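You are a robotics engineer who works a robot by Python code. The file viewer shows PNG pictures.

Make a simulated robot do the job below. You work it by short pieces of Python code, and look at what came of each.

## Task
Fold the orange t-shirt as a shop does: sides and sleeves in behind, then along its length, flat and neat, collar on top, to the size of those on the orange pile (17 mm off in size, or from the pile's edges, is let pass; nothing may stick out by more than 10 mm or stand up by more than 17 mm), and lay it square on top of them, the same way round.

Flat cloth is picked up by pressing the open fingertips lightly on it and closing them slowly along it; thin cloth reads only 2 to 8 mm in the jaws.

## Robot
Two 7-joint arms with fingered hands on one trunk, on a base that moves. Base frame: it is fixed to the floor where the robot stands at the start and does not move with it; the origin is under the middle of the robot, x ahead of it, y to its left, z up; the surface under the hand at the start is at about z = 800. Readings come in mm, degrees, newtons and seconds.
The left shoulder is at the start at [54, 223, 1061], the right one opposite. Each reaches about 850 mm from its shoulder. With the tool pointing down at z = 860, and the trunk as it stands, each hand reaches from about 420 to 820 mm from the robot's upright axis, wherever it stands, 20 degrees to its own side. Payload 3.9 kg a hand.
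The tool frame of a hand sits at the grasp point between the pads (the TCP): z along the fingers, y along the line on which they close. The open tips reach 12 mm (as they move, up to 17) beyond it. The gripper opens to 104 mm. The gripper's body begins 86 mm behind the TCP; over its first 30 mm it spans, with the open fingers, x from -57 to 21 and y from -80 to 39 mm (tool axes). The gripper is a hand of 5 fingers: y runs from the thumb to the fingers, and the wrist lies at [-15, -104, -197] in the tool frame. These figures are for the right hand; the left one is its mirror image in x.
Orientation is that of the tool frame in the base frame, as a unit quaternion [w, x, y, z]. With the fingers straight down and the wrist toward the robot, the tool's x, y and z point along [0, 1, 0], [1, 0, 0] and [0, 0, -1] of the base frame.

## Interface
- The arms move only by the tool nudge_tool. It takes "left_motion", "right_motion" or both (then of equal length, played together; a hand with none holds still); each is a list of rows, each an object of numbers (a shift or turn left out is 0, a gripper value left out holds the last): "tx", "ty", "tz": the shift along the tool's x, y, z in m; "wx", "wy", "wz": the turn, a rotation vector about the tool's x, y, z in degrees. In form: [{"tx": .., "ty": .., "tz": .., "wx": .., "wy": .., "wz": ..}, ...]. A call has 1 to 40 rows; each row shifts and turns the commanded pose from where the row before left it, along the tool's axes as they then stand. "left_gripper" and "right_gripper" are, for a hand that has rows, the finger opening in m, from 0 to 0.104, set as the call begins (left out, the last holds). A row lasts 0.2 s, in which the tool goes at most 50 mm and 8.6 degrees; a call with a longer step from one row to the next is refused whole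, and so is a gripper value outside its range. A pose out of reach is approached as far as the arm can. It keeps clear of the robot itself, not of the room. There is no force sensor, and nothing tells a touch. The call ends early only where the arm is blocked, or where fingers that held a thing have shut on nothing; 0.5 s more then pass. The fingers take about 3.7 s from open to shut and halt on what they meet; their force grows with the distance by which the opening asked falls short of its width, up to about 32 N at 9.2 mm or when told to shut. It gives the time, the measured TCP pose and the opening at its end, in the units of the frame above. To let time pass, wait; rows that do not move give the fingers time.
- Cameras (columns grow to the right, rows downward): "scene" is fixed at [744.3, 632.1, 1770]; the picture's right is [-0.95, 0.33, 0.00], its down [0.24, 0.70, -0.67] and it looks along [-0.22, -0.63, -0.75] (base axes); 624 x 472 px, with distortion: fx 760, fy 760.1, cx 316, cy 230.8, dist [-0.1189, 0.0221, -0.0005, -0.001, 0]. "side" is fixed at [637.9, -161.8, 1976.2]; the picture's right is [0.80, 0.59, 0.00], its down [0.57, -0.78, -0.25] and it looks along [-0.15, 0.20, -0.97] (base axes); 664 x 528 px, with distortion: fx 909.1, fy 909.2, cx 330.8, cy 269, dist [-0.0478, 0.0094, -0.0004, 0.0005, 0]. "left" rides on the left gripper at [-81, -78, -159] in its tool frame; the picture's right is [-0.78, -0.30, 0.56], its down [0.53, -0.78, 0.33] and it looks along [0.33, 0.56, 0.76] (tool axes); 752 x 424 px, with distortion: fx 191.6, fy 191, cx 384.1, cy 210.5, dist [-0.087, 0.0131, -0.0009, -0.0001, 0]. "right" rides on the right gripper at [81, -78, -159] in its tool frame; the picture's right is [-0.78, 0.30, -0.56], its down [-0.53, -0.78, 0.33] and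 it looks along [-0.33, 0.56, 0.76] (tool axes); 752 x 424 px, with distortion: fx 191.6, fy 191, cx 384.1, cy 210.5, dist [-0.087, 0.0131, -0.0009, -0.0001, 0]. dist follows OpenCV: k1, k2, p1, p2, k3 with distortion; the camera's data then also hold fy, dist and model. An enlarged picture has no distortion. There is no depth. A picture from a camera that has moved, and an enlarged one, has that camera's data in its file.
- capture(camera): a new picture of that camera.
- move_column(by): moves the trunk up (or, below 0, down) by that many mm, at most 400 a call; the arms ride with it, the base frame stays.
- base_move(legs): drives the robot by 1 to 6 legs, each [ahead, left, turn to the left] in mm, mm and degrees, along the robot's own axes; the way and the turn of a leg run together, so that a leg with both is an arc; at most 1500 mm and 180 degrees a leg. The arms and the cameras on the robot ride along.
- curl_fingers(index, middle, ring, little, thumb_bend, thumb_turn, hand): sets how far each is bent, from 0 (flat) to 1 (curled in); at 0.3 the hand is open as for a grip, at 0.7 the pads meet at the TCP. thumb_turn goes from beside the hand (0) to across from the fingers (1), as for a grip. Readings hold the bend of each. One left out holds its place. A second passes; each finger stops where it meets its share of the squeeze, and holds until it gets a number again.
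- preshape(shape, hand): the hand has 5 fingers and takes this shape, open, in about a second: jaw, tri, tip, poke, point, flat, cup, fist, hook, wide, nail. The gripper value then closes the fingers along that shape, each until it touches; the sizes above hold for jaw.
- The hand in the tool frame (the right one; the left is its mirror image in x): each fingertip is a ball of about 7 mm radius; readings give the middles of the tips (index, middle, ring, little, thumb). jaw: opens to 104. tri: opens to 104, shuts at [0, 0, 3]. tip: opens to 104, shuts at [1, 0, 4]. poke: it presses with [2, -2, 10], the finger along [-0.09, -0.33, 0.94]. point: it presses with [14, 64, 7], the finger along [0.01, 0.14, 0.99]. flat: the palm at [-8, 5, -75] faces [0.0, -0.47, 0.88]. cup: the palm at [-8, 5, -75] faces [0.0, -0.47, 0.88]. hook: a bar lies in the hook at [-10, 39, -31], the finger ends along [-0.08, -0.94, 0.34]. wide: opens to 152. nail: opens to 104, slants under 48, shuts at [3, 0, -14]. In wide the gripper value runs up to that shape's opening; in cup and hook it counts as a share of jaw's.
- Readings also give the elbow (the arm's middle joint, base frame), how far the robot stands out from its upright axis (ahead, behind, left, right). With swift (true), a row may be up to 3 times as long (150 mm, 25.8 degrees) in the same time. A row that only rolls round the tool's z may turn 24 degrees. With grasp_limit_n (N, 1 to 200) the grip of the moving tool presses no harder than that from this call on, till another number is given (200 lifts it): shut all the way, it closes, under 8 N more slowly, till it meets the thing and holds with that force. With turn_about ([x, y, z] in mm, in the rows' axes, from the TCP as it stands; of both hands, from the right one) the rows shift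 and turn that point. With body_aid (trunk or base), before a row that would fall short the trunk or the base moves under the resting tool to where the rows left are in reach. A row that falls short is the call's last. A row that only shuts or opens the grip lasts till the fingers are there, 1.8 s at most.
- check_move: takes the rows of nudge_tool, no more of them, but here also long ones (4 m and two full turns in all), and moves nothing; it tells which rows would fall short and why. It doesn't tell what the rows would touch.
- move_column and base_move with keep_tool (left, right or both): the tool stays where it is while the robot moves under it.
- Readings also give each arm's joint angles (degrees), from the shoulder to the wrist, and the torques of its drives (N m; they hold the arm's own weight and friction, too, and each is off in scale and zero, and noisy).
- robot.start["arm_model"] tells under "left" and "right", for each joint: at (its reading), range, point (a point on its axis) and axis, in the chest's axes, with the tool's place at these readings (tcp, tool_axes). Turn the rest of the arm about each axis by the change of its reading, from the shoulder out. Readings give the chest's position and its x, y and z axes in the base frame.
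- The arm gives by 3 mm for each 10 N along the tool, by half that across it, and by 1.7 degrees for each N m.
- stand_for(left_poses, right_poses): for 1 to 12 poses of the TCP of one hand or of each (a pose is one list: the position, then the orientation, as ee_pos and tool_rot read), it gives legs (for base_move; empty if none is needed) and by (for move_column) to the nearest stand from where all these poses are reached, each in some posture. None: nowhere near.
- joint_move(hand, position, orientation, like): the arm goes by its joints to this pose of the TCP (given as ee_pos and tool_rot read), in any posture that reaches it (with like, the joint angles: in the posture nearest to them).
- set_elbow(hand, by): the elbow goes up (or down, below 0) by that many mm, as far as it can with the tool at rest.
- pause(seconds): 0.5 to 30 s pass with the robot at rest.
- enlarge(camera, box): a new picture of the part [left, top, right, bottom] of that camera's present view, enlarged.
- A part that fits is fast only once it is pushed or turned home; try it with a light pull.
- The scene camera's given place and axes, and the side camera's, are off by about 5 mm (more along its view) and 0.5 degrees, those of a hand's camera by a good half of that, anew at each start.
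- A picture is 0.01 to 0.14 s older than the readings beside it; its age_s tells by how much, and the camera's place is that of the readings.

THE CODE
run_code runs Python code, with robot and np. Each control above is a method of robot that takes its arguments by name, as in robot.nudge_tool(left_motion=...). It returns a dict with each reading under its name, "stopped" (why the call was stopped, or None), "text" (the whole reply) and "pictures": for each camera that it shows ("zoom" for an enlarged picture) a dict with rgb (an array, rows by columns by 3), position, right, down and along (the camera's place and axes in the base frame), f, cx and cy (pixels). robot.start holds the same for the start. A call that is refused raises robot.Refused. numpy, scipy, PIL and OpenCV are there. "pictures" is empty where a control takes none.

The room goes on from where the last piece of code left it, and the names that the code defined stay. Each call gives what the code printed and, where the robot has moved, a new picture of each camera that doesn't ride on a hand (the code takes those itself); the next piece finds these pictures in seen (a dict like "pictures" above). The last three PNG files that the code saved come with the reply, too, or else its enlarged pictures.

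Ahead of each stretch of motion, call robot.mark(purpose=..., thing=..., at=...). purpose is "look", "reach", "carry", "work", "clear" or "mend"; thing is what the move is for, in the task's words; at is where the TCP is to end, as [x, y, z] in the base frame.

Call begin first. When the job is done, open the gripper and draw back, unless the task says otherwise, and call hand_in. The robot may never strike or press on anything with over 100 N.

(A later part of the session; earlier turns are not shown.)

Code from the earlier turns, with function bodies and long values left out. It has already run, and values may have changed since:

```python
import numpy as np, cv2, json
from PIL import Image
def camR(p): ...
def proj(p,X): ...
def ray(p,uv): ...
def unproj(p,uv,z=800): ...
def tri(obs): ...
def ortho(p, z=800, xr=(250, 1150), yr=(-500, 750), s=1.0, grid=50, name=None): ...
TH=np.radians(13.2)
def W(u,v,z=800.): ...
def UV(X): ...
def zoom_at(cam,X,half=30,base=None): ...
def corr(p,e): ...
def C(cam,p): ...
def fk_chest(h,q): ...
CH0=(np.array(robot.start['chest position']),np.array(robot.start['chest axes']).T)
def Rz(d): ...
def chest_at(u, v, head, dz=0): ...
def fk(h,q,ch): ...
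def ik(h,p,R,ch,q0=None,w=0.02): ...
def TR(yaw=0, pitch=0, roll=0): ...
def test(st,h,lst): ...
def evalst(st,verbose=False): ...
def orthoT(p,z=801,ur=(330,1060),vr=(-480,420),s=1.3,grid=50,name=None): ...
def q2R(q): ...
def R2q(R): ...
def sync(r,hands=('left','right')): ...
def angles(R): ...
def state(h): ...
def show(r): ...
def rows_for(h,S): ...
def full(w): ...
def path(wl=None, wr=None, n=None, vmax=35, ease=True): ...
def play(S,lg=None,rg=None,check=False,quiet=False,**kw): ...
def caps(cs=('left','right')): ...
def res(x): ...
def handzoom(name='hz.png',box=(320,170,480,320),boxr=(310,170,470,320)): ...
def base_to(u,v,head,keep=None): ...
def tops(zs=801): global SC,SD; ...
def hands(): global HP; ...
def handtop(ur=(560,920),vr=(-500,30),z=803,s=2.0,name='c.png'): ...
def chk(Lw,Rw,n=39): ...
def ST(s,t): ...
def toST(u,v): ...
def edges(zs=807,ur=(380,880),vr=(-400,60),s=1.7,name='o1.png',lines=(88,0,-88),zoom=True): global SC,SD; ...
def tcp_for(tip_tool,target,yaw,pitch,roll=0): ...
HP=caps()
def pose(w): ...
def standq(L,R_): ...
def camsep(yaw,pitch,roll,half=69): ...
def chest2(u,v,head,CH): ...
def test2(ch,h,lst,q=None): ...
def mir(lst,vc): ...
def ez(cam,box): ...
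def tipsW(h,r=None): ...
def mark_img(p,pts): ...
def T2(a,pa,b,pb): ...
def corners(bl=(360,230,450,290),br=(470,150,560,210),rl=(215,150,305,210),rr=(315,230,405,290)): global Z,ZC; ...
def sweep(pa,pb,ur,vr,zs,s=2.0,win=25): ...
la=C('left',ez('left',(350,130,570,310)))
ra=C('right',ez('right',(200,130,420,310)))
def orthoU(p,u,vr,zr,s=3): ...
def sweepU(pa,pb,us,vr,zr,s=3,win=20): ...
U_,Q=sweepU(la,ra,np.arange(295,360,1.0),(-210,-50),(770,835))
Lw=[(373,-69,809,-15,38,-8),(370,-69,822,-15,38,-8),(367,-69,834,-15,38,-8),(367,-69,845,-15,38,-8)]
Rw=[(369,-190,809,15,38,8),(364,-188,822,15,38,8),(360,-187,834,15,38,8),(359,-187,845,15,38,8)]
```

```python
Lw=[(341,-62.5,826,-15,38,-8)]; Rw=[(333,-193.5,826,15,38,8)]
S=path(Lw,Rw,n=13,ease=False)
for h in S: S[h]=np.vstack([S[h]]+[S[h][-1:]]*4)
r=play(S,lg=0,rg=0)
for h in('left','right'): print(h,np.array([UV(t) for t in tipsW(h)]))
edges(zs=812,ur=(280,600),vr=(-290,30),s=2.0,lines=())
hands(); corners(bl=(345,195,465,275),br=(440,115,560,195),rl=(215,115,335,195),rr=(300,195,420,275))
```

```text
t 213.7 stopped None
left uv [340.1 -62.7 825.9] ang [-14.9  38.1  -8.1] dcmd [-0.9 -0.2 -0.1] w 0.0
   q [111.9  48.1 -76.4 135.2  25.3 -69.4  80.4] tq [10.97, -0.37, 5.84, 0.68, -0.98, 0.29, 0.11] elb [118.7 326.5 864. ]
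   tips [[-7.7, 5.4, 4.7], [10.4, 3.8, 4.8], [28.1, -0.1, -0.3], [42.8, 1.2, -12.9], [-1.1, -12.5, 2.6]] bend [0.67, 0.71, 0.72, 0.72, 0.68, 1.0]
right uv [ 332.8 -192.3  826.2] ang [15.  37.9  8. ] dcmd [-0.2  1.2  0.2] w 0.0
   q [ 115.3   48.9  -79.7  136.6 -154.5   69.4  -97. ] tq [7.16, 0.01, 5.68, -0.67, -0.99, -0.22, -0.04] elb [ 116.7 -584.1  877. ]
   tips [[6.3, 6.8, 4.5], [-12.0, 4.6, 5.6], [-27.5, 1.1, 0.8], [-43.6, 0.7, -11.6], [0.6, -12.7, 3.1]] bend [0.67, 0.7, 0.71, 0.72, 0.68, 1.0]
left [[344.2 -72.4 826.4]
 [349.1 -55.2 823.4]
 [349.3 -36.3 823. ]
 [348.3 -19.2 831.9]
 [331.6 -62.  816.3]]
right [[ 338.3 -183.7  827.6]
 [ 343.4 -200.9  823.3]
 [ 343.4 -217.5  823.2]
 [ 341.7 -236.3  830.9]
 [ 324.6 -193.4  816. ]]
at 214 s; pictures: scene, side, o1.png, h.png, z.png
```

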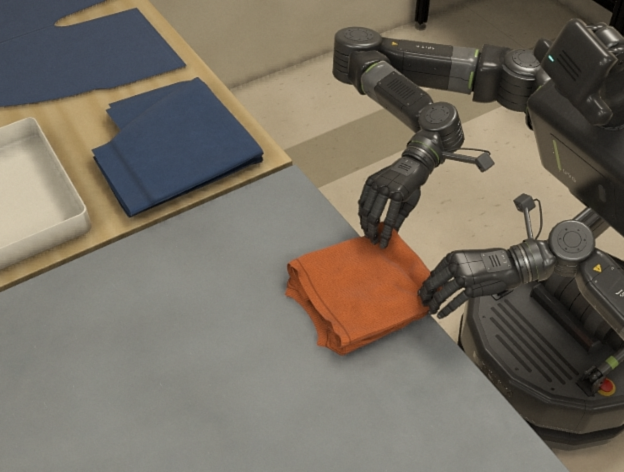

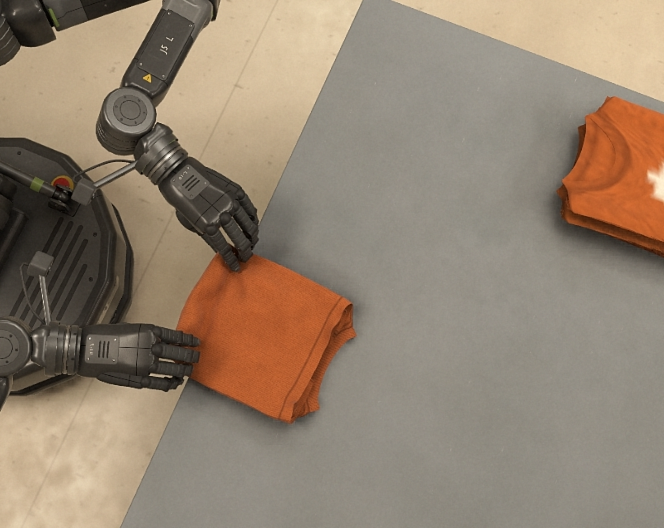

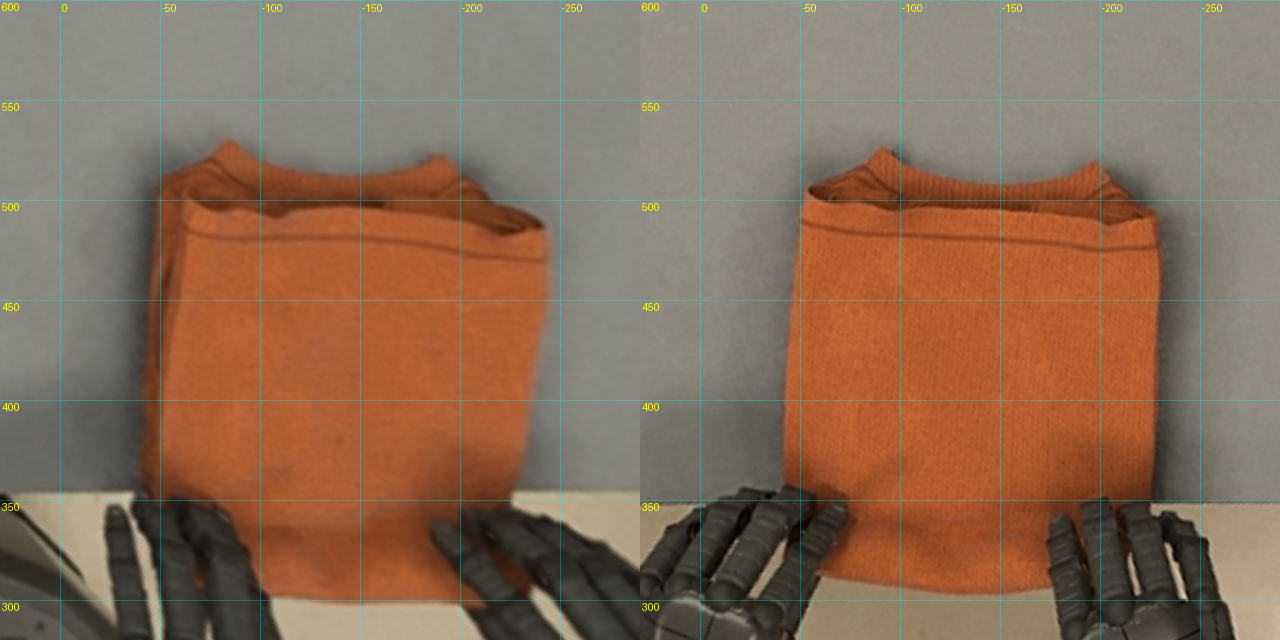

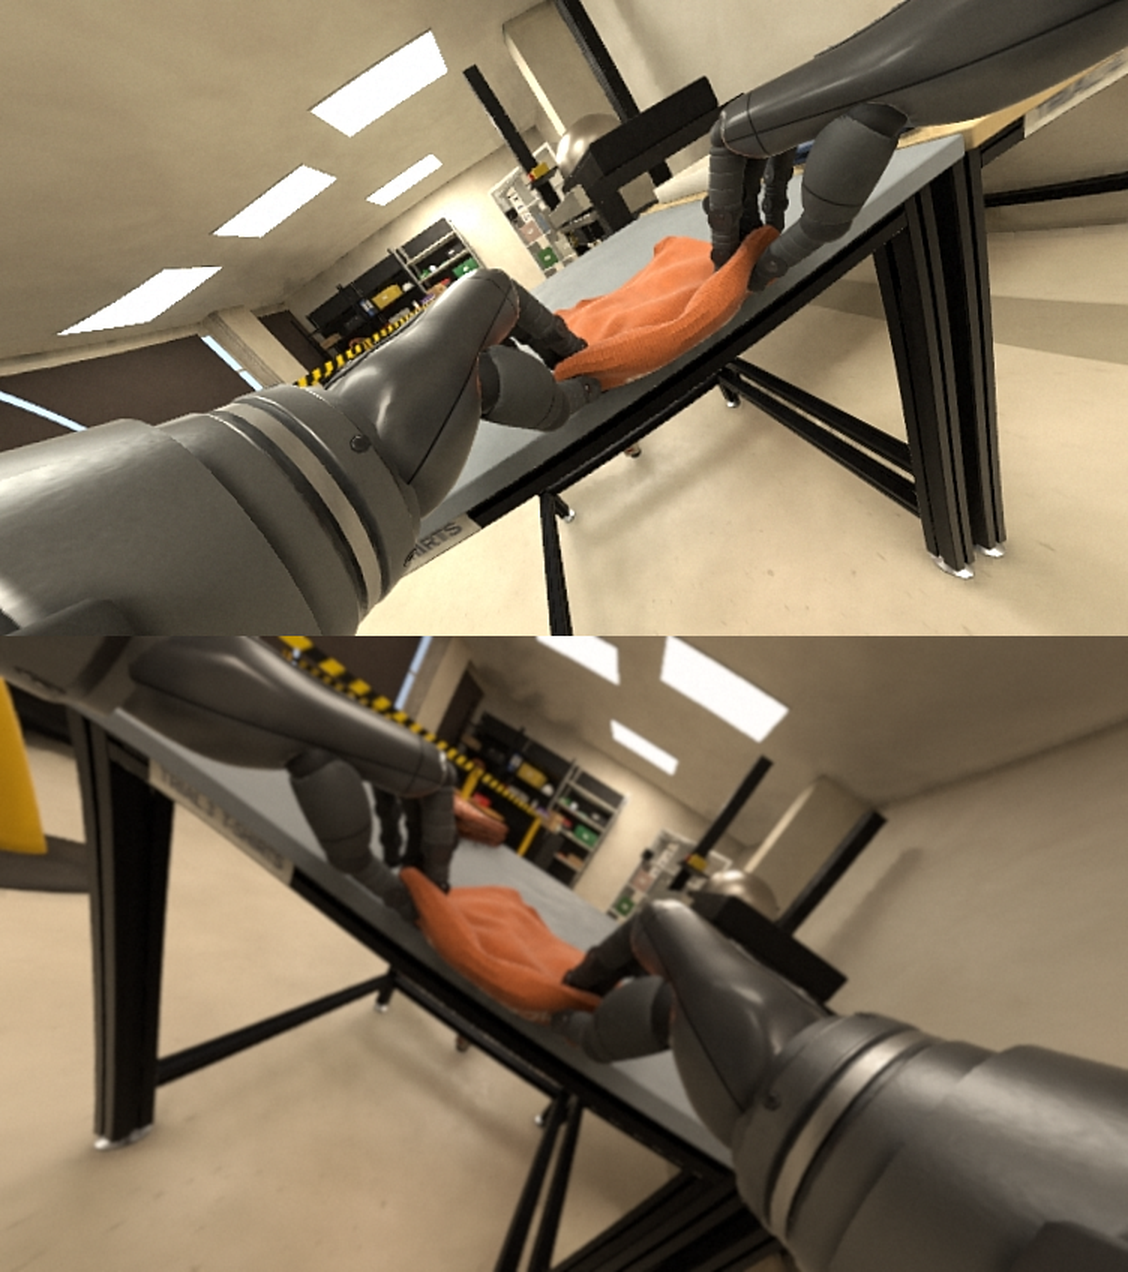

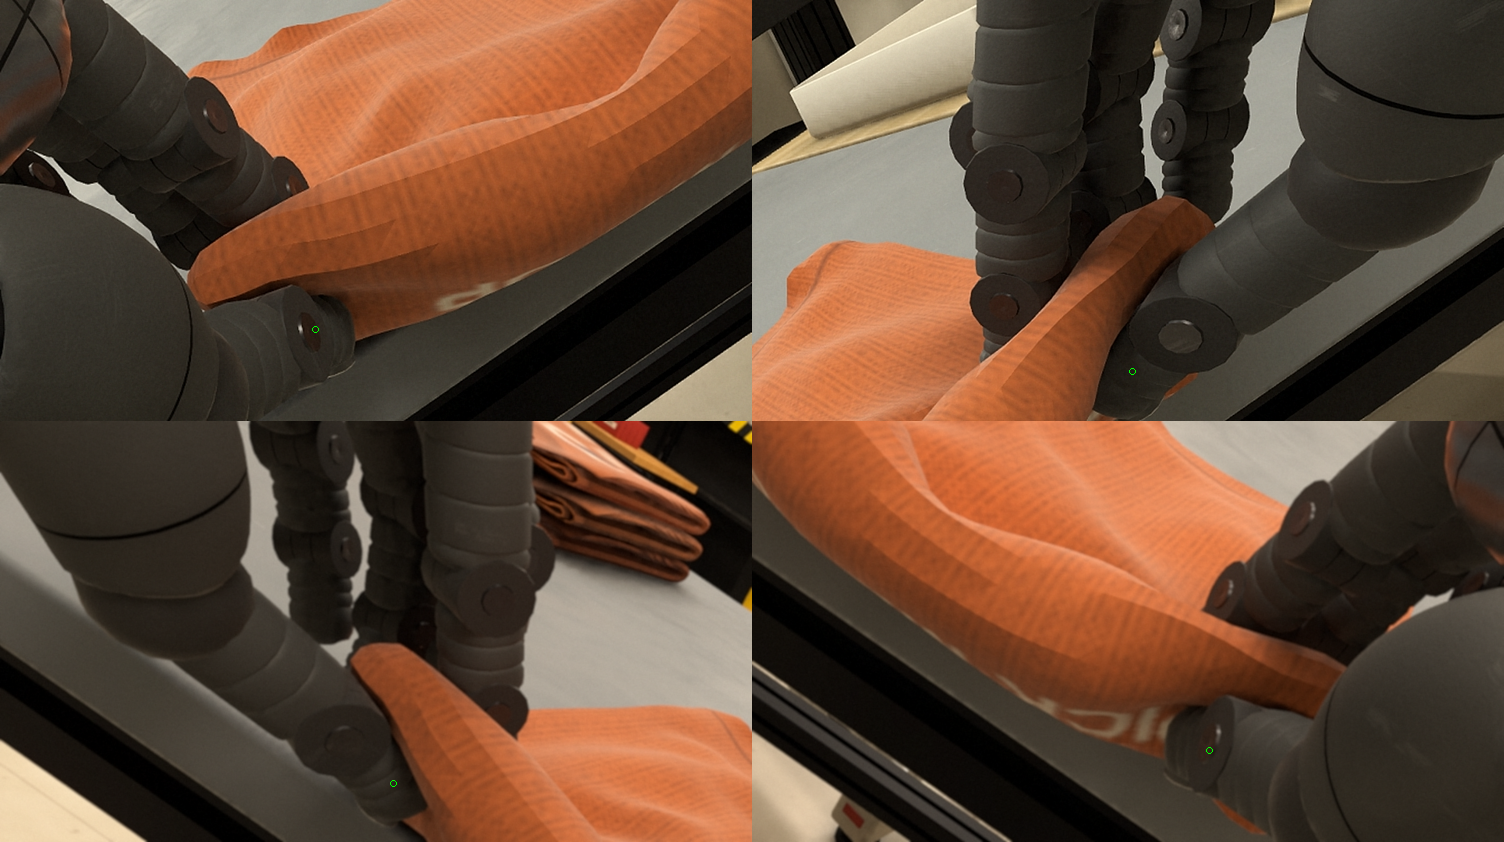

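```python
seq=[(640,186,1030,15,15,8),(745,186,1008,14,8,9),(808,186,952,13,2,10),(850,186,912,12,-3,10),(884,186,892,12,-8,10),(915,186,895,12,3,10)]
for st in [(180,131,5),(180,131,8),(160,152,4),(190,122,7)]:
    print(st,'leg dist',np.hypot(382-st[0],353-st[1]).round())
    ch=chest2(*st,CH0)
    test2(ch,'right',seq,q=[110,35,-70,110,-105,90,-120]); test2(ch,'left',mir(seq,252),q=[110,35,-70,110,75,-90,55])
```

```text
(180, 131, 5) leg dist 300.0
right (640, 186, 1030, 15, 15, 8) err 0.0 [ 107.   25.  -73.  122. -124.   92.  -96.] elbow [ 563. -181. 1113.]
right (745, 186, 1008, 14, 8, 9) err 0.0 [ 103.   23.  -74.   98. -121.   81. -113.] elbow [ 569. -172. 1092.]
right (808, 186, 952, 13, 2, 10) err 0.0 [  99.   19.  -75.   81. -119.   74. -123.] elbow [ 576. -148. 1066.]
right (850, 186, 912, 12, -3, 10) err 0.0 [  96.   13.  -76.   64. -115.   70. -132.] elbow [ 580. -113. 1053.]
right (884, 186, 892, 12, -8, 10) err 0.0 [  97.    4.  -74.   41. -111.   69. -146.] elbow [ 580.  -60. 1055.]
right (915, 186, 895, 12, 3, 10) err 0.0 [  95.    7.  -75.   46. -117.   59. -143.] elbow [ 581.  -76. 1045.]
left (640, 318, 1030, -15, 15, -8) err 0.0 [101.  59. -64. 126.  73. -71.  52.] elbow [ 372.  645. 1076.]
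left (745, 318, 1008, -14, 8, -9) err 0.0 [100.  46. -69. 100.  75. -70.  39.] elbow [ 437.  599. 1072.]
left (808, 318, 952, -13, 2, -10) err 0.0 [ 96.  36. -72.  81.  76. -67.  30.] elbow [ 473.  559. 1056.]
left (850, 318, 912, -12, -3, -10) err 0.0 [ 95.  27. -73.  64.  78. -67.  22.] elbow [ 501.  516. 1048.]
left (884, 318, 892, -12, -8, -10) err 0.0 [ 96.  15. -72.  40.  81. -69.   9.] elbow [ 528.  455. 1054.]
left (915, 318, 895, -12, 3, -10) err 0.0 [ 94.  18. -71.  43.  78. -58.   9.] elbow [ 523.  467. 1041.]
(180, 131, 8) leg dist 300.0
right (640, 186, 1030, 15, 15, 8) err 0.0 [ 108.   28.  -72.  124. -123.   94.  -94.] elbow [ 574. -179. 1113.]
right (745, 186, 1008, 14, 8, 9) err 0.0 [ 103.   27.  -73.  101. -121.   82. -111.] elbow [ 578. -173. 1091.]
right (808, 186, 952, 13, 2, 10) err 0.0 [  98.   24.  -75.   84. -119.   75. -121.] elbow [ 585. -152. 1064.]
right (850, 186, 912, 12, -3, 10) err 0.0 [  96.   18.  -76.   68. -116.   71. -130.] elbow [ 590. -120. 1051.]
right (884, 186, 892, 12, -8, 10) err 0.0 [  96.   10.  -74.   48. -111.   70. -143.] elbow [ 592.  -74. 1051.]
right (915, 186, 895, 12, 3, 10) err 0.0 [  94.   13.  -75.   52. -118.   60. -139.] elbow [ 592.  -89. 1042.]
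left (640, 318, 1030, -15, 15, -8) err 0.0 [100.  55. -64. 124.  72. -71.  51.] elbow [ 368.  642. 1075.]
left (745, 318, 1008, -14, 8, -9) err 0.0 [100.  41. -69.  97.  74. -70.  38.] elbow [ 432.  594. 1072.]
left (808, 318, 952, -13, 2, -10) err 0.0 [ 96.  31. -71.  78.  76. -67.  28.] elbow [ 468.  552. 1056.]
left (850, 318, 912, -12, -3, -10) err 0.0 [ 95.  22. -73.  59.  78. -67.  19.] elbow [ 496.  505. 1049.]
left (884, 318, 892, -12, -8, -10) err 0.0 [ 97.   8. -71.  31.  81. -69.   4.] elbow [ 522.  432. 1059.]
left (915, 318, 895, -12, 3, -10) err 0.0 [ 95.  11. -70.  36.  79. -57.   4.] elbow [ 518.  448. 1045.]
(160, 152, 4) leg dist 299.0
right (640, 186, 1030, 15, 15, 8) err 0.0 [ 106.   28.  -72.  120. -123.   88. -100.] elbow [ 533. -184. 1106.]
right (745, 186, 1008, 14, 8, 9) err 0.0 [ 103.   25.  -73.   95. -120.   78. -117.] elbow [ 542. -164. 1089.]
right (808, 186, 952, 13, 2, 10) err 0.0 [  98.   19.  -75.   76. -117.   72. -128.] elbow [ 551. -133. 1065.]
right (850, 186, 912, 12, -3, 10) err 0.0 [  96.   12.  -75.   58. -114.   69. -139.] elbow [ 557.  -91. 1053.]
right (884, 186, 892, 12, -8, 10) err 0.0 [  98.   -1.  -72.   29. -109.   67. -156.] elbow [ 554.  -21. 1061.]
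right (915, 186, 895, 12, 3, 10) err 0.0 [  96.    3.  -73.   36. -114.   57. -152.] elbow [ 556.  -43. 1049.]
left (640, 318, 1030, -15, 15, -8) err 0.0 [101.  55. -65. 124.  70. -72.  53.] elbow [ 381.  650. 1076.]
left (745, 318, 1008, -14, 8, -9) err 0.0 [100.  42. -69.  97.  73. -70.  40.] elbow [ 439.  601. 1072.]
left (808, 318, 952, -13, 2, -10) err 0.0 [ 96.  33. -71.  77.  75. -67.  30.] elbow [ 472.  558. 1056.]
left (850, 318, 912, -12, -3, -10) err 0.0 [ 95.  23. -72.  57.  77. -67.  20.] elbow [ 498.  511. 1049.]
left (884, 318, 892, -12, -8, -10) err 0.0 [ 98.   9. -71.  27.  80. -68.   4.] elbow [ 522.  432. 1062.]
left (915, 318, 895, -12, 3, -10) err 0.0 [ 95.  12. -69.  33.  78. -57.   5.] elbow [ 518.  450. 1047.]
(190, 122, 7) leg dist 300.0
right (640, 186, 1030, 15, 15, 8) err 0.0 [ 108.   25.  -73.  124. -123.   95.  -93.] elbow [ 583. -178. 1117.]
right (745, 186, 1008, 14, 8, 9) err 0.0 [ 104.   25.  -74.  101. -121.   83. -110.] elbow [ 587. -176. 1093.]
right (808, 186, 952, 13, 2, 10) err 0.0 [  99.   21.  -76.   85. -119.   75. -119.] elbow [ 593. -156. 1066.]
right (850, 186, 912, 12, -3, 10) err 0.0 [  96.   16.  -76.   69. -116.   72. -128.] elbow [ 597. -125. 1052.]
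right (884, 186, 892, 12, -8, 10) err 0.0 [  96.    8.  -75.   49. -112.   71. -141.] elbow [ 599.  -81. 1051.]
right (915, 186, 895, 12, 3, 10) err 0.0 [  95.   11.  -76.   53. -119.   61. -137.] elbow [ 598.  -96. 1042.]
left (640, 318, 1030, -15, 15, -8) err 0.0 [100.  59. -64. 127.  74. -70.  50.] elbow [ 366.  642. 1075.]
left (745, 318, 1008, -14, 8, -9) err 0.0 [100.  45. -69. 101.  75. -70.  38.] elbow [ 433.  596. 1072.]
left (808, 318, 952, -13, 2, -10) err 0.0 [ 96.  35. -72.  82.  76. -67.  29.] elbow [ 471.  556. 1056.]
left (850, 318, 912, -12, -3, -10) err 0.0 [ 95.  26. -73.  64.  78. -67.  21.] elbow [ 500.  514. 1048.]
left (884, 318, 892, -12, -8, -10) err 0.0 [ 96.  15. -72.  41.  81. -69.   9.] elbow [ 528.  454. 1053.]
left (915, 318, 895, -12, 3, -10) err 0.0 [ 94.  17. -71.  44.  79. -58.   8.] elbow [ 523.  466. 1041.]
at 214 s; pictures: none, as the robot has not moved
```

```python
p=C('right',HP['right'])
I=Image.fromarray(HP['right']['rgb']).resize((1504,848),Image.LANCZOS); I.save('h.png')
orthoT(p,z=0,ur=(-400,1600),vr=(-200,1800),s=0.45,grid=200,name='c.png')
print(UV(p['position']))
```

```text
[ 158.7 -178.1  911.8]
at 214 s; pictures: h.png, c.png
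```

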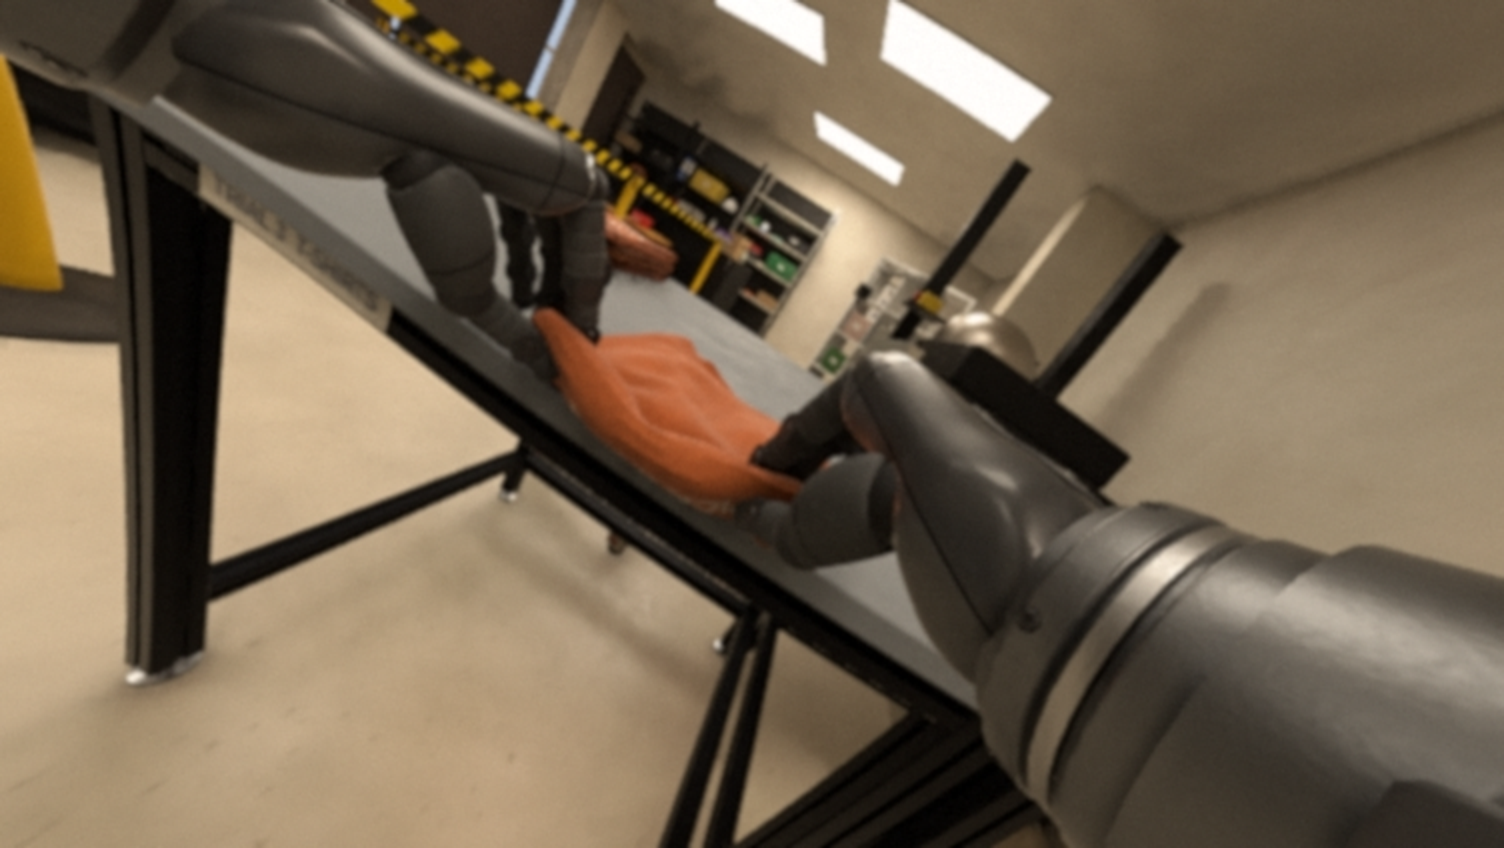

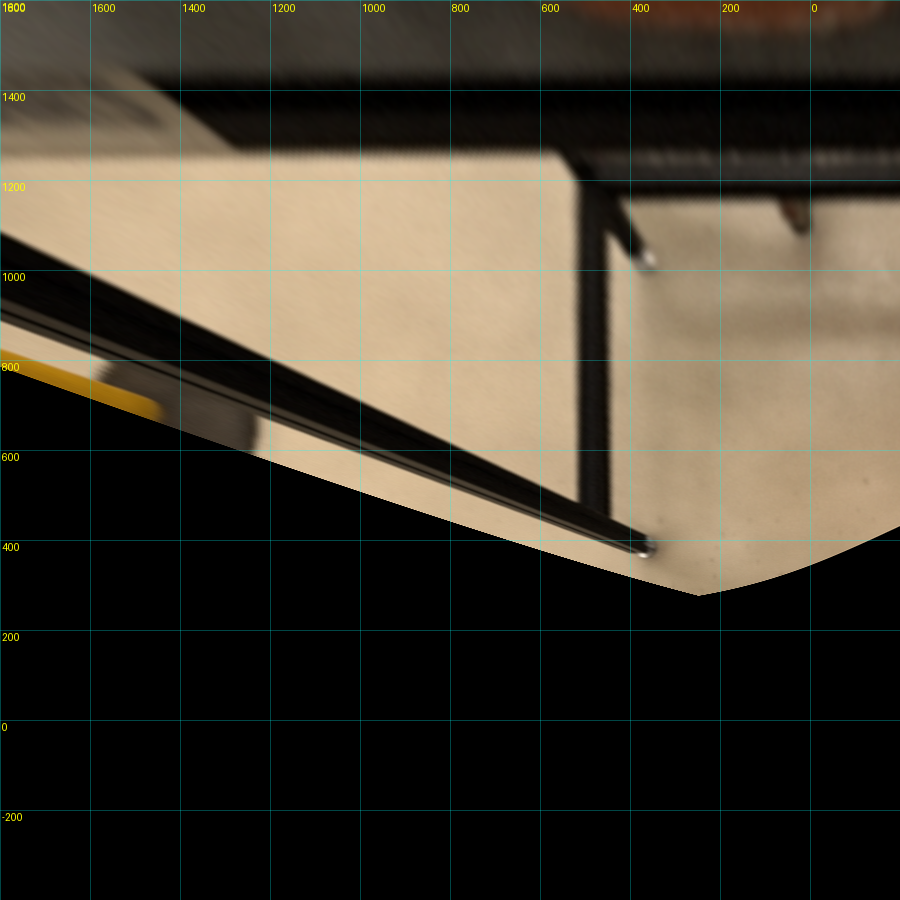

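```python
robot.mark(purpose='carry',thing='folded orange t-shirt to the orange pile',at=W(884,318,892).tolist())
Lw=[(352,-63,850,-14,32,-8),(385,-64,892,-13,16,-9)]; Rw=[(346,-194.5,850,14,32,8),(385,-196.5,892,13,16,9)]
if chk(Lw,Rw):
    r=play(path(Lw,Rw,vmax=16),quiet=True)
    if not r['stopped']:
        r=robot.move_column(by=150); sync(r); show(r); print(r['chest position'],r['trunk travel left (down, up)'])
hands()
```

```text
every row is in reach
t 218.9 stopped None
left uv [ 385.2  -64.5 1039.7] ang [-13.   15.8  -8.9] dcmd [0. 0. 0.] w 0.0
   q [ 89.5  25.7 -50.4  93.2  50.3 -81.1  42.7] tq [16.66, 0.08, 5.94, 2.68, -0.65, 0.71, 0.16] elb [ 109.1  224.1 1025. ]
   tips [[-7.7, 5.4, 4.7], [10.4, 3.8, 4.8], [28.1, -0.1, -0.3], [42.8, 1.2, -12.9], [-0.5, -11.8, 4.4]] bend [0.67, 0.71, 0.72, 0.72, 0.68, 1.0]
right uv [ 386.1 -195.3 1039.9] ang [13. 16.  9.] dcmd [0. 0. 0.] w 0.0
   q [ 105.5   33.7  -74.6   93.4 -117.1   66.4 -128.2] tq [10.91, 0.17, 7.33, -0.19, -0.72, -0.61, 0.02] elb [  89.5 -516.1 1099. ]
   tips [[5.5, 4.8, 5.6], [-11.6, 4.3, 7.1], [-27.5, 1.1, 0.8], [-43.6, 0.7, -11.6], [1.6, -12.3, 4.7]] bend [0.67, 0.7, 0.71, 0.72, 0.68, 1.0]
[-191.9, -175.9, 1066.4] [-184.0, 207.0]
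at 220 s; pictures: scene, side, h.png
```

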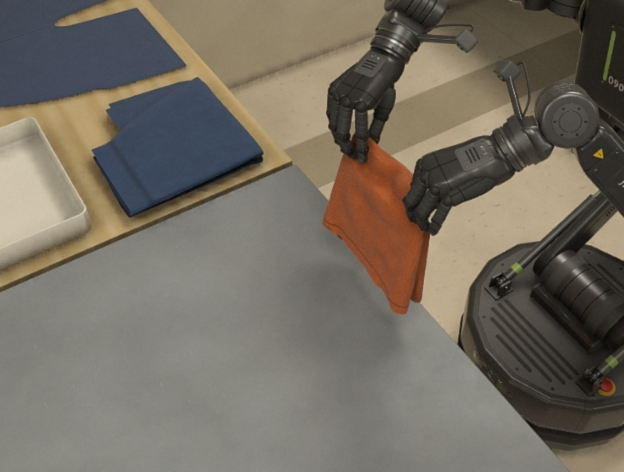

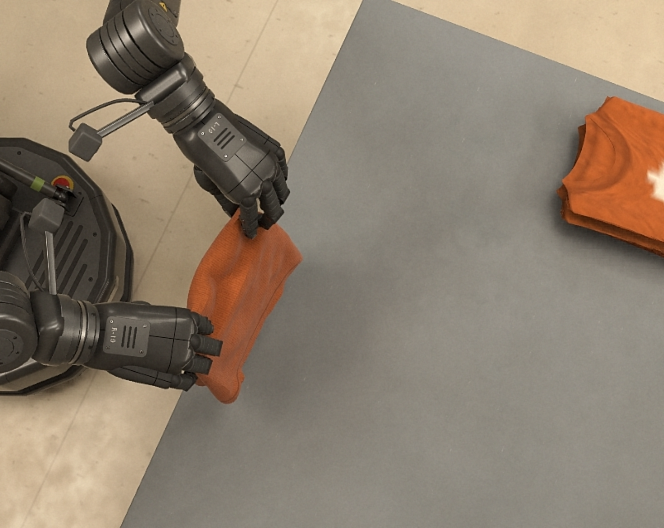

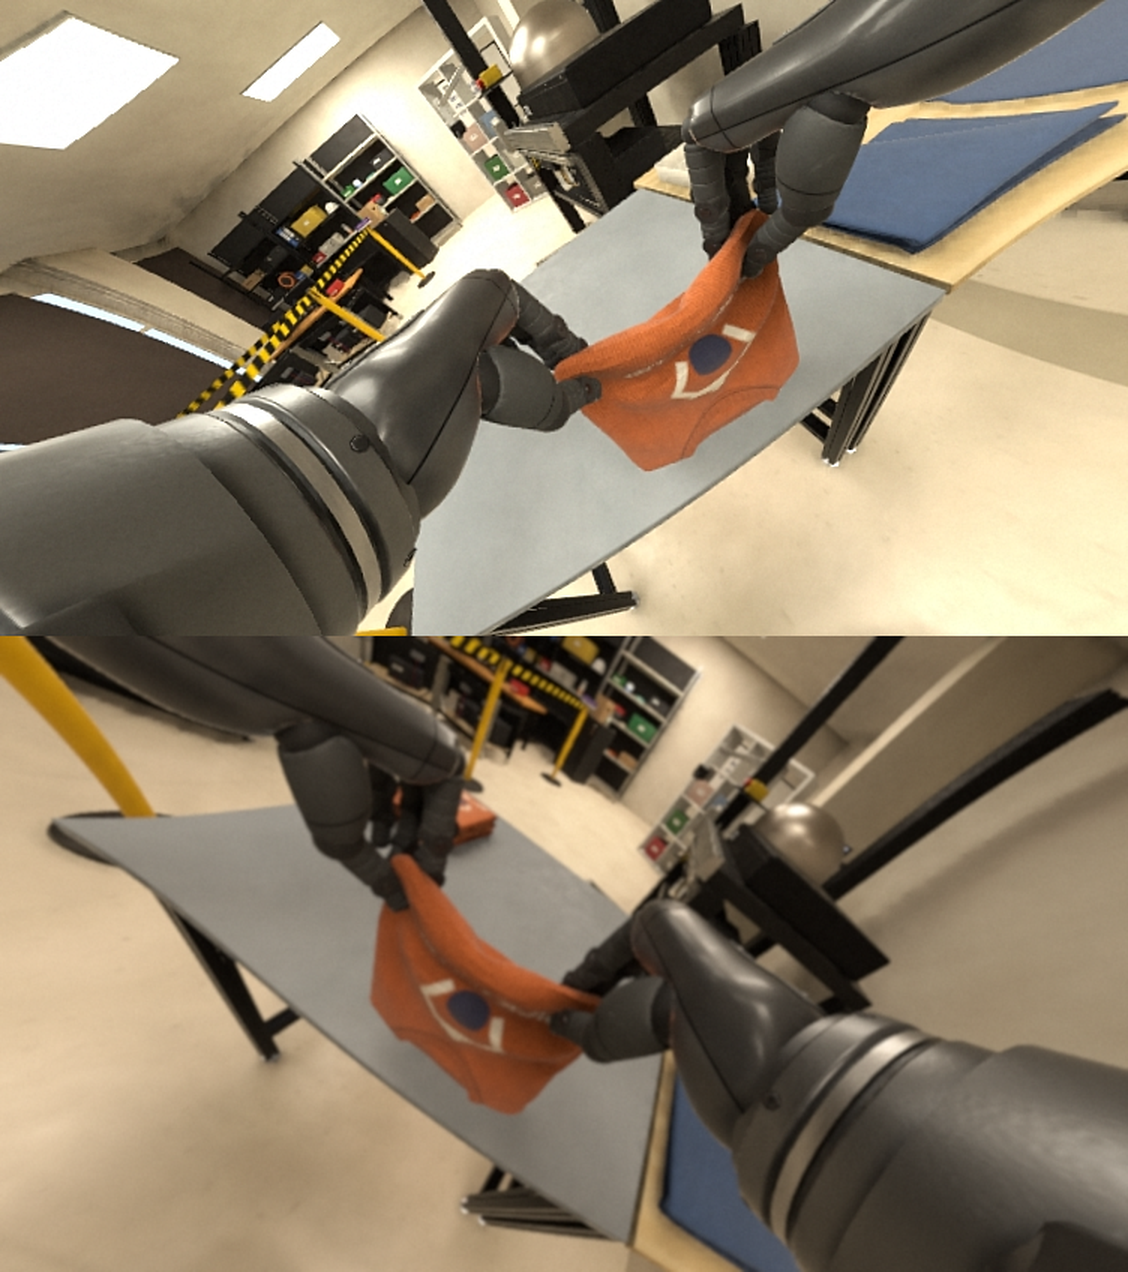

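```python
Z={'sc':ez('scene',(290,130,470,325)),'sd':ez('side',(150,200,340,410)),'L':ez('left',(370,130,570,320)),'R':ez('right',(220,130,420,330))}
ZC={'sc':C('scene',Z['sc']),'sd':C('side',Z['sd']),'L':C('left',Z['L']),'R':C('right',Z['R'])}
I=Image.new('RGB',(1504,960))
for k,o in(('sc',(0,0)),('sd',(752,0)),('L',(0,530)),('R',(752,530))): I.paste(Image.fromarray(Z[k]['rgb']),o); print(k,Z[k]['rgb'].shape)
I.save('z.png')
```

```text
sc (471, 624, 3)
sd (524, 664, 3)
L (421, 752, 3)
R (421, 752, 3)
at 220 s; pictures: z.png
```

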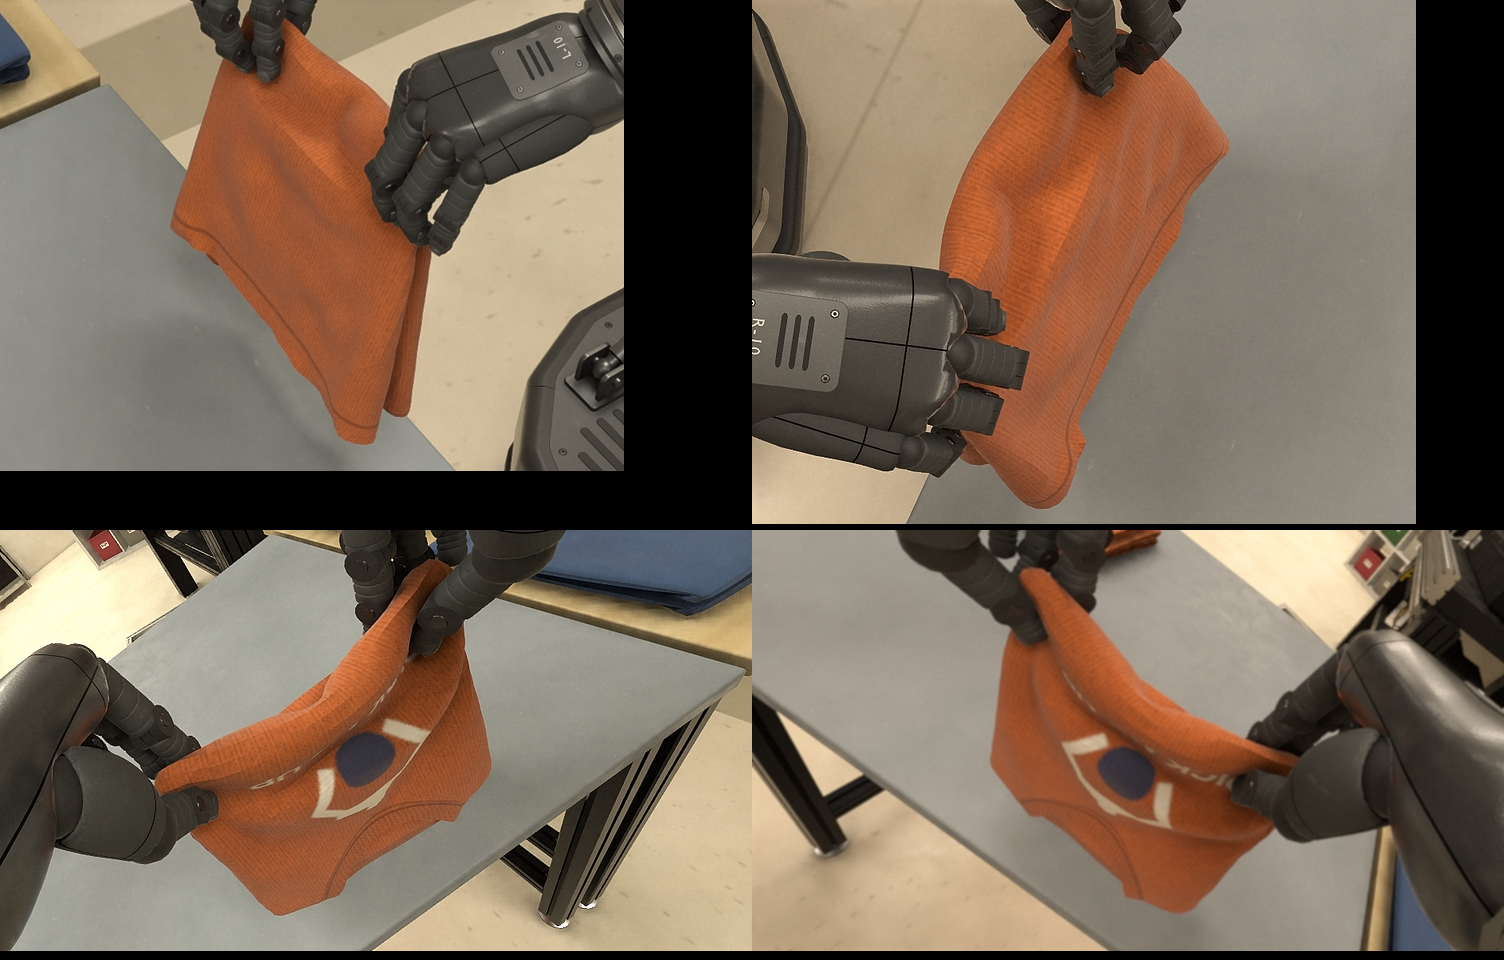

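```python
for n,a,b in[('Lsh',(278,384),(239,232)),('Lneck',(337,368),(281,286)),('Rneck',(452,292),(381,372)),('Rsh',(489,248),(438,381)),('disc',(365,229),(1126-752,774-530))]:
    print(n,T2(ZC['L'],a,ZC['R'],b))
print('Rhem',T2(ZC['sc'],(173,230),ZC['sd'],(298,506))); print('Lhem',T2(ZC['sc'],(366,443),ZC['sd'],(474,152)))
for h in('left','right'): print(h,np.array([UV(t) for t in tipsW(h)]))
for u in(375,):
    Image.fromarray(np.hstack([orthoU(ZC['L'],u,(-250,-10),(820,1090),s=3),orthoU(ZC['R'],u,(-250,-10),(820,1090),s=3)])).save('c.png')
```

```text
Lsh (array([375.8, -41.1, 871.8]), array([-0.1, -0.1]), array([-0.1,  0.1]))
Lneck (array([377.9, -83.7, 825.8]), array([-1. , -1.4]), array([-1.2,  1.1]))
Rneck (array([ 373.2, -197.4,  821.2]), array([0.3, 0.3]), array([ 0.3, -0.3]))
Rsh (array([ 382.7, -241.1,  837.8]), array([-4.6, -5. ]), array([-3.8,  4.9]))
disc (array([ 360.9, -141.5, 1000. ]), array([0.2, 0.1]), array([ 0.2, -0.2]))
Rhem (array([ 422.2, -238. ,  869.3]), array([ 0.3, -0.2]), array([0.2, 0.2]))
Lhem (array([422.7, -35.3, 865.1]), array([-12.3,   2.7]), array([ -9.7, -11.3]))
left [[ 389.3  -74.  1037.8]
 [ 392.6  -56.4 1034.6]
 [ 392.4  -37.6 1035.8]
 [ 394.6  -21.2 1045.9]
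 [ 375.   -63.3 1032.4]]
right [[ 390.4 -187.8 1036.7]
 [ 394.8 -203.9 1032.6]
 [ 394.6 -221.1 1035.3]
 [ 395.6 -239.2 1044.5]
 [ 375.2 -195.5 1032.3]]
at 220 s; pictures: c.png
```

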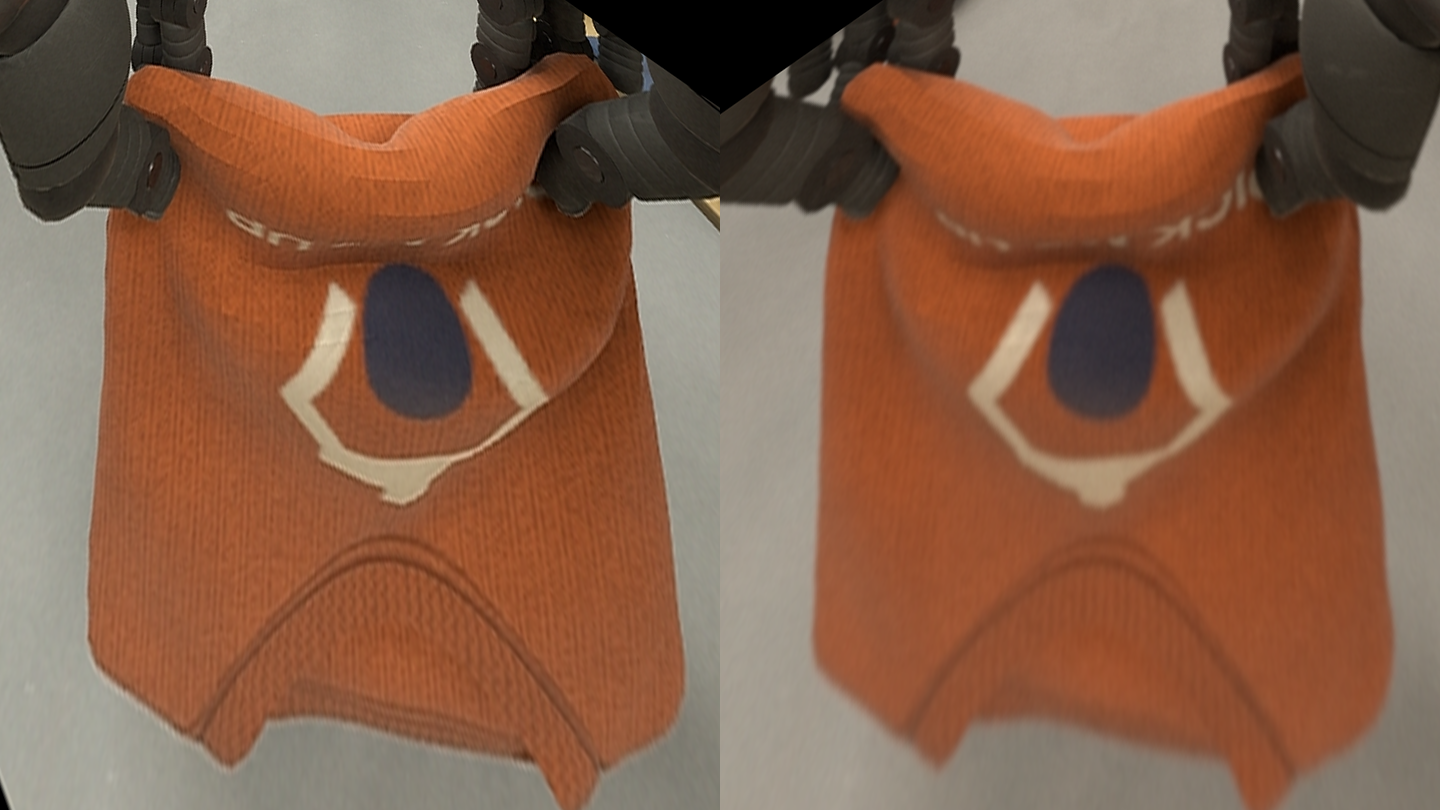

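```python
A=orthoT(ZC['sd'],z=867,ur=(330,470),vr=(-270,0),s=2.7,grid=20); B=orthoT(ZC['sc'],z=867,ur=(330,470),vr=(-270,0),s=2.7,grid=20)
Image.fromarray(np.hstack([np.array(A),np.array(B)])).save('o1.png')
a=ez('scene',(365,250,445,320)); b=ez('scene',(310,195,380,260)); c=ez('side',(190,345,270,410)); d=ez('side',(250,225,320,300))
I=Image.new('RGB',(1330,1050))
for k,p in enumerate((a,b,c,d)): I.paste(Image.fromarray(p['rgb']),((k%2)*665,(k//2)*500))
I.save('z.png')
```

```text
at 220 s; pictures: o1.png, z.png
```

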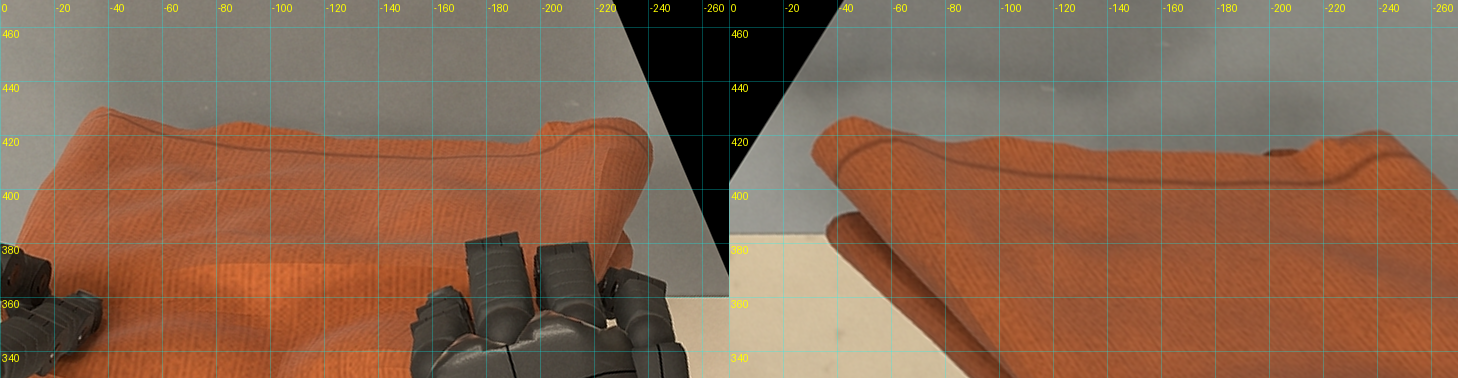

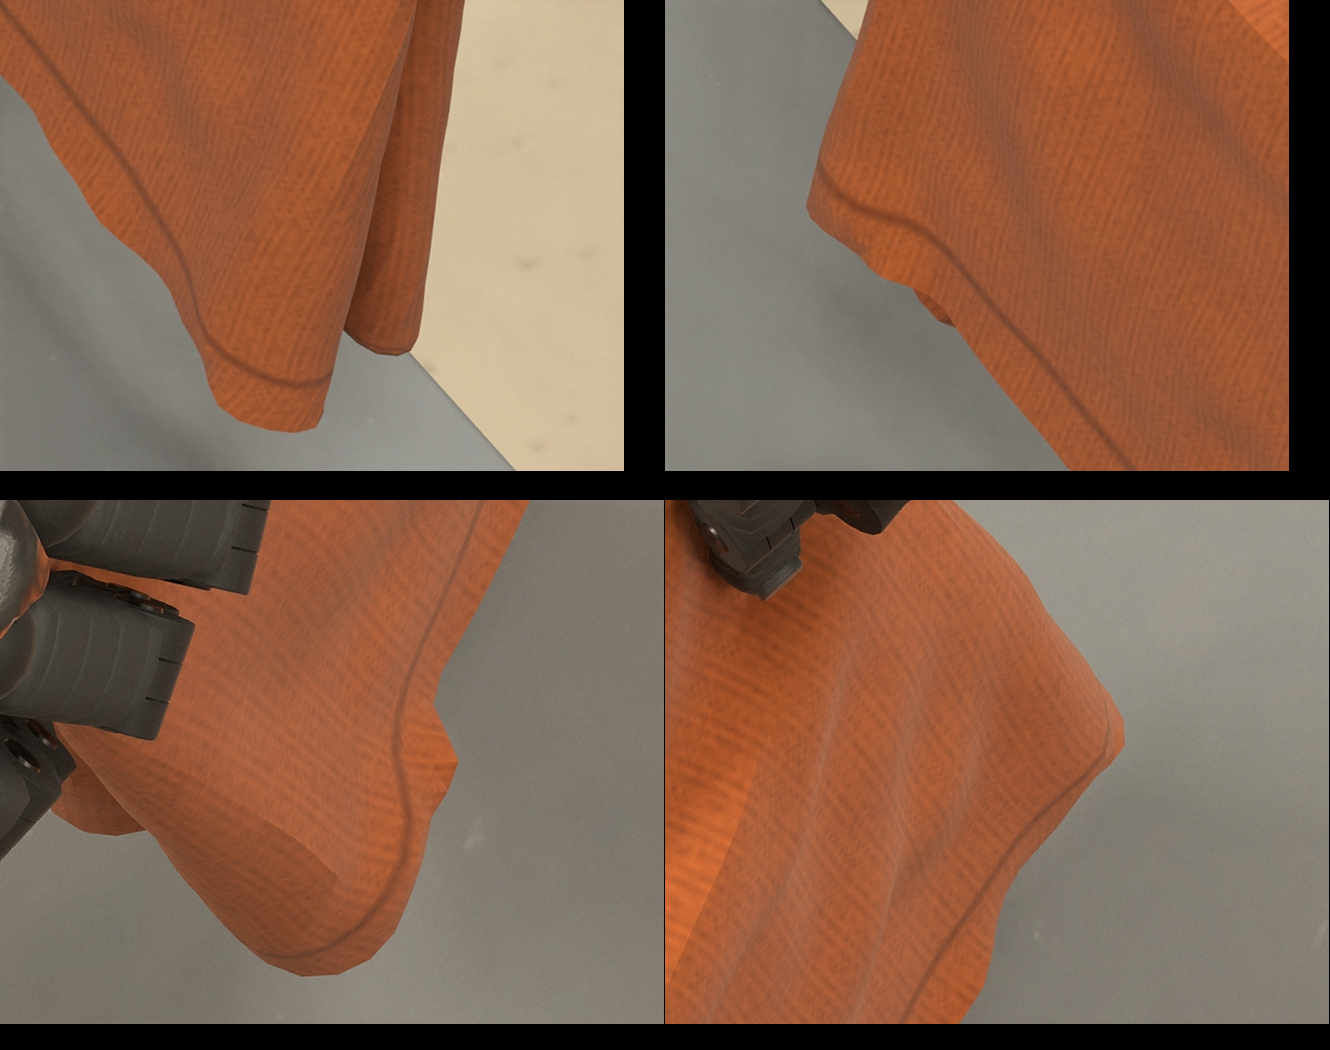

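```python
def hangview(z=867,ur=(320,470),vr=(-270,0),u=375):
    global ZC,Z
    Z={'sc':ez('scene',(280,120,480,335)),'sd':ez('side',(140,190,350,420)),'L':ez('left',(350,110,610,340)),'R':ez('right',(180,110,440,340))}
    ZC={'sc':C('scene',Z['sc']),'sd':C('side',Z['sd']),'L':C('left',Z['L']),'R':C('right',Z['R'])}
    A=orthoT(ZC['sd'],z=z,ur=ur,vr=vr,s=2.7,grid=20); B=orthoT(ZC['sc'],z=z,ur=ur,vr=vr,s=2.7,grid=20)
    Image.fromarray(np.hstack([np.array(A),np.array(B)])).save('o1.png')
    Image.fromarray(np.hstack([orthoU(ZC['L'],u,vr,(810,1090),s=2.5),orthoU(ZC['R'],u,vr,(810,1090),s=2.5)])).save('c.png')
robot.mark(purpose='mend',thing='side folds of the hanging orange t-shirt',at=W(385,-60,1040).tolist())
Lw=[(385,-59,1040,-6,10,-24)]; Rw=[(385,-201,1040,6,10,24)]
if chk(Lw,Rw):
    r=play(path(Lw,Rw,n=8))
    hangview()
```

```text
every row is in reach
t 222.2 stopped None
left uv [ 384.8  -59.2 1041.7] ang [ -5.8  10.1 -24.1] dcmd [-0.2 -0.2  1.7] w 0.0
   q [ 86.   26.5 -44.2  90.6  56.5 -80.   49.2] tq [16.17, -0.22, 6.04, 2.4, -0.47, 0.81, 0.12] elb [ 104.1  229.3 1009. ]
   tips [[-7.7, 5.4, 4.7], [11.4, 3.1, 5.1], [28.1, -0.1, -0.3], [42.8, 1.2, -12.9], [-0.8, -11.9, 2.8]] bend [0.67, 0.71, 0.72, 0.72, 0.68, 1.0]
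right uv [ 383.4 -200.7 1042. ] ang [ 5.8 10.  23.9] dcmd [-1.6  0.3  2. ] w 0.0
   q [ 102.2   36.1  -70.1   90.9 -109.1   64.3 -123.1] tq [10.99, 0.13, 6.82, -0.67, -0.75, -0.59, -0.02] elb [  83.6 -528.  1084. ]
   tips [[5.5, 4.8, 5.6], [-11.6, 4.5, 6.5], [-27.5, 1.1, 0.8], [-43.6, 0.7, -11.6], [-0.6, -12.7, 4.8]] bend [0.67, 0.7, 0.71, 0.72, 0.68, 1.0]
at 223 s; pictures: scene, side, o1.png, c.png
```

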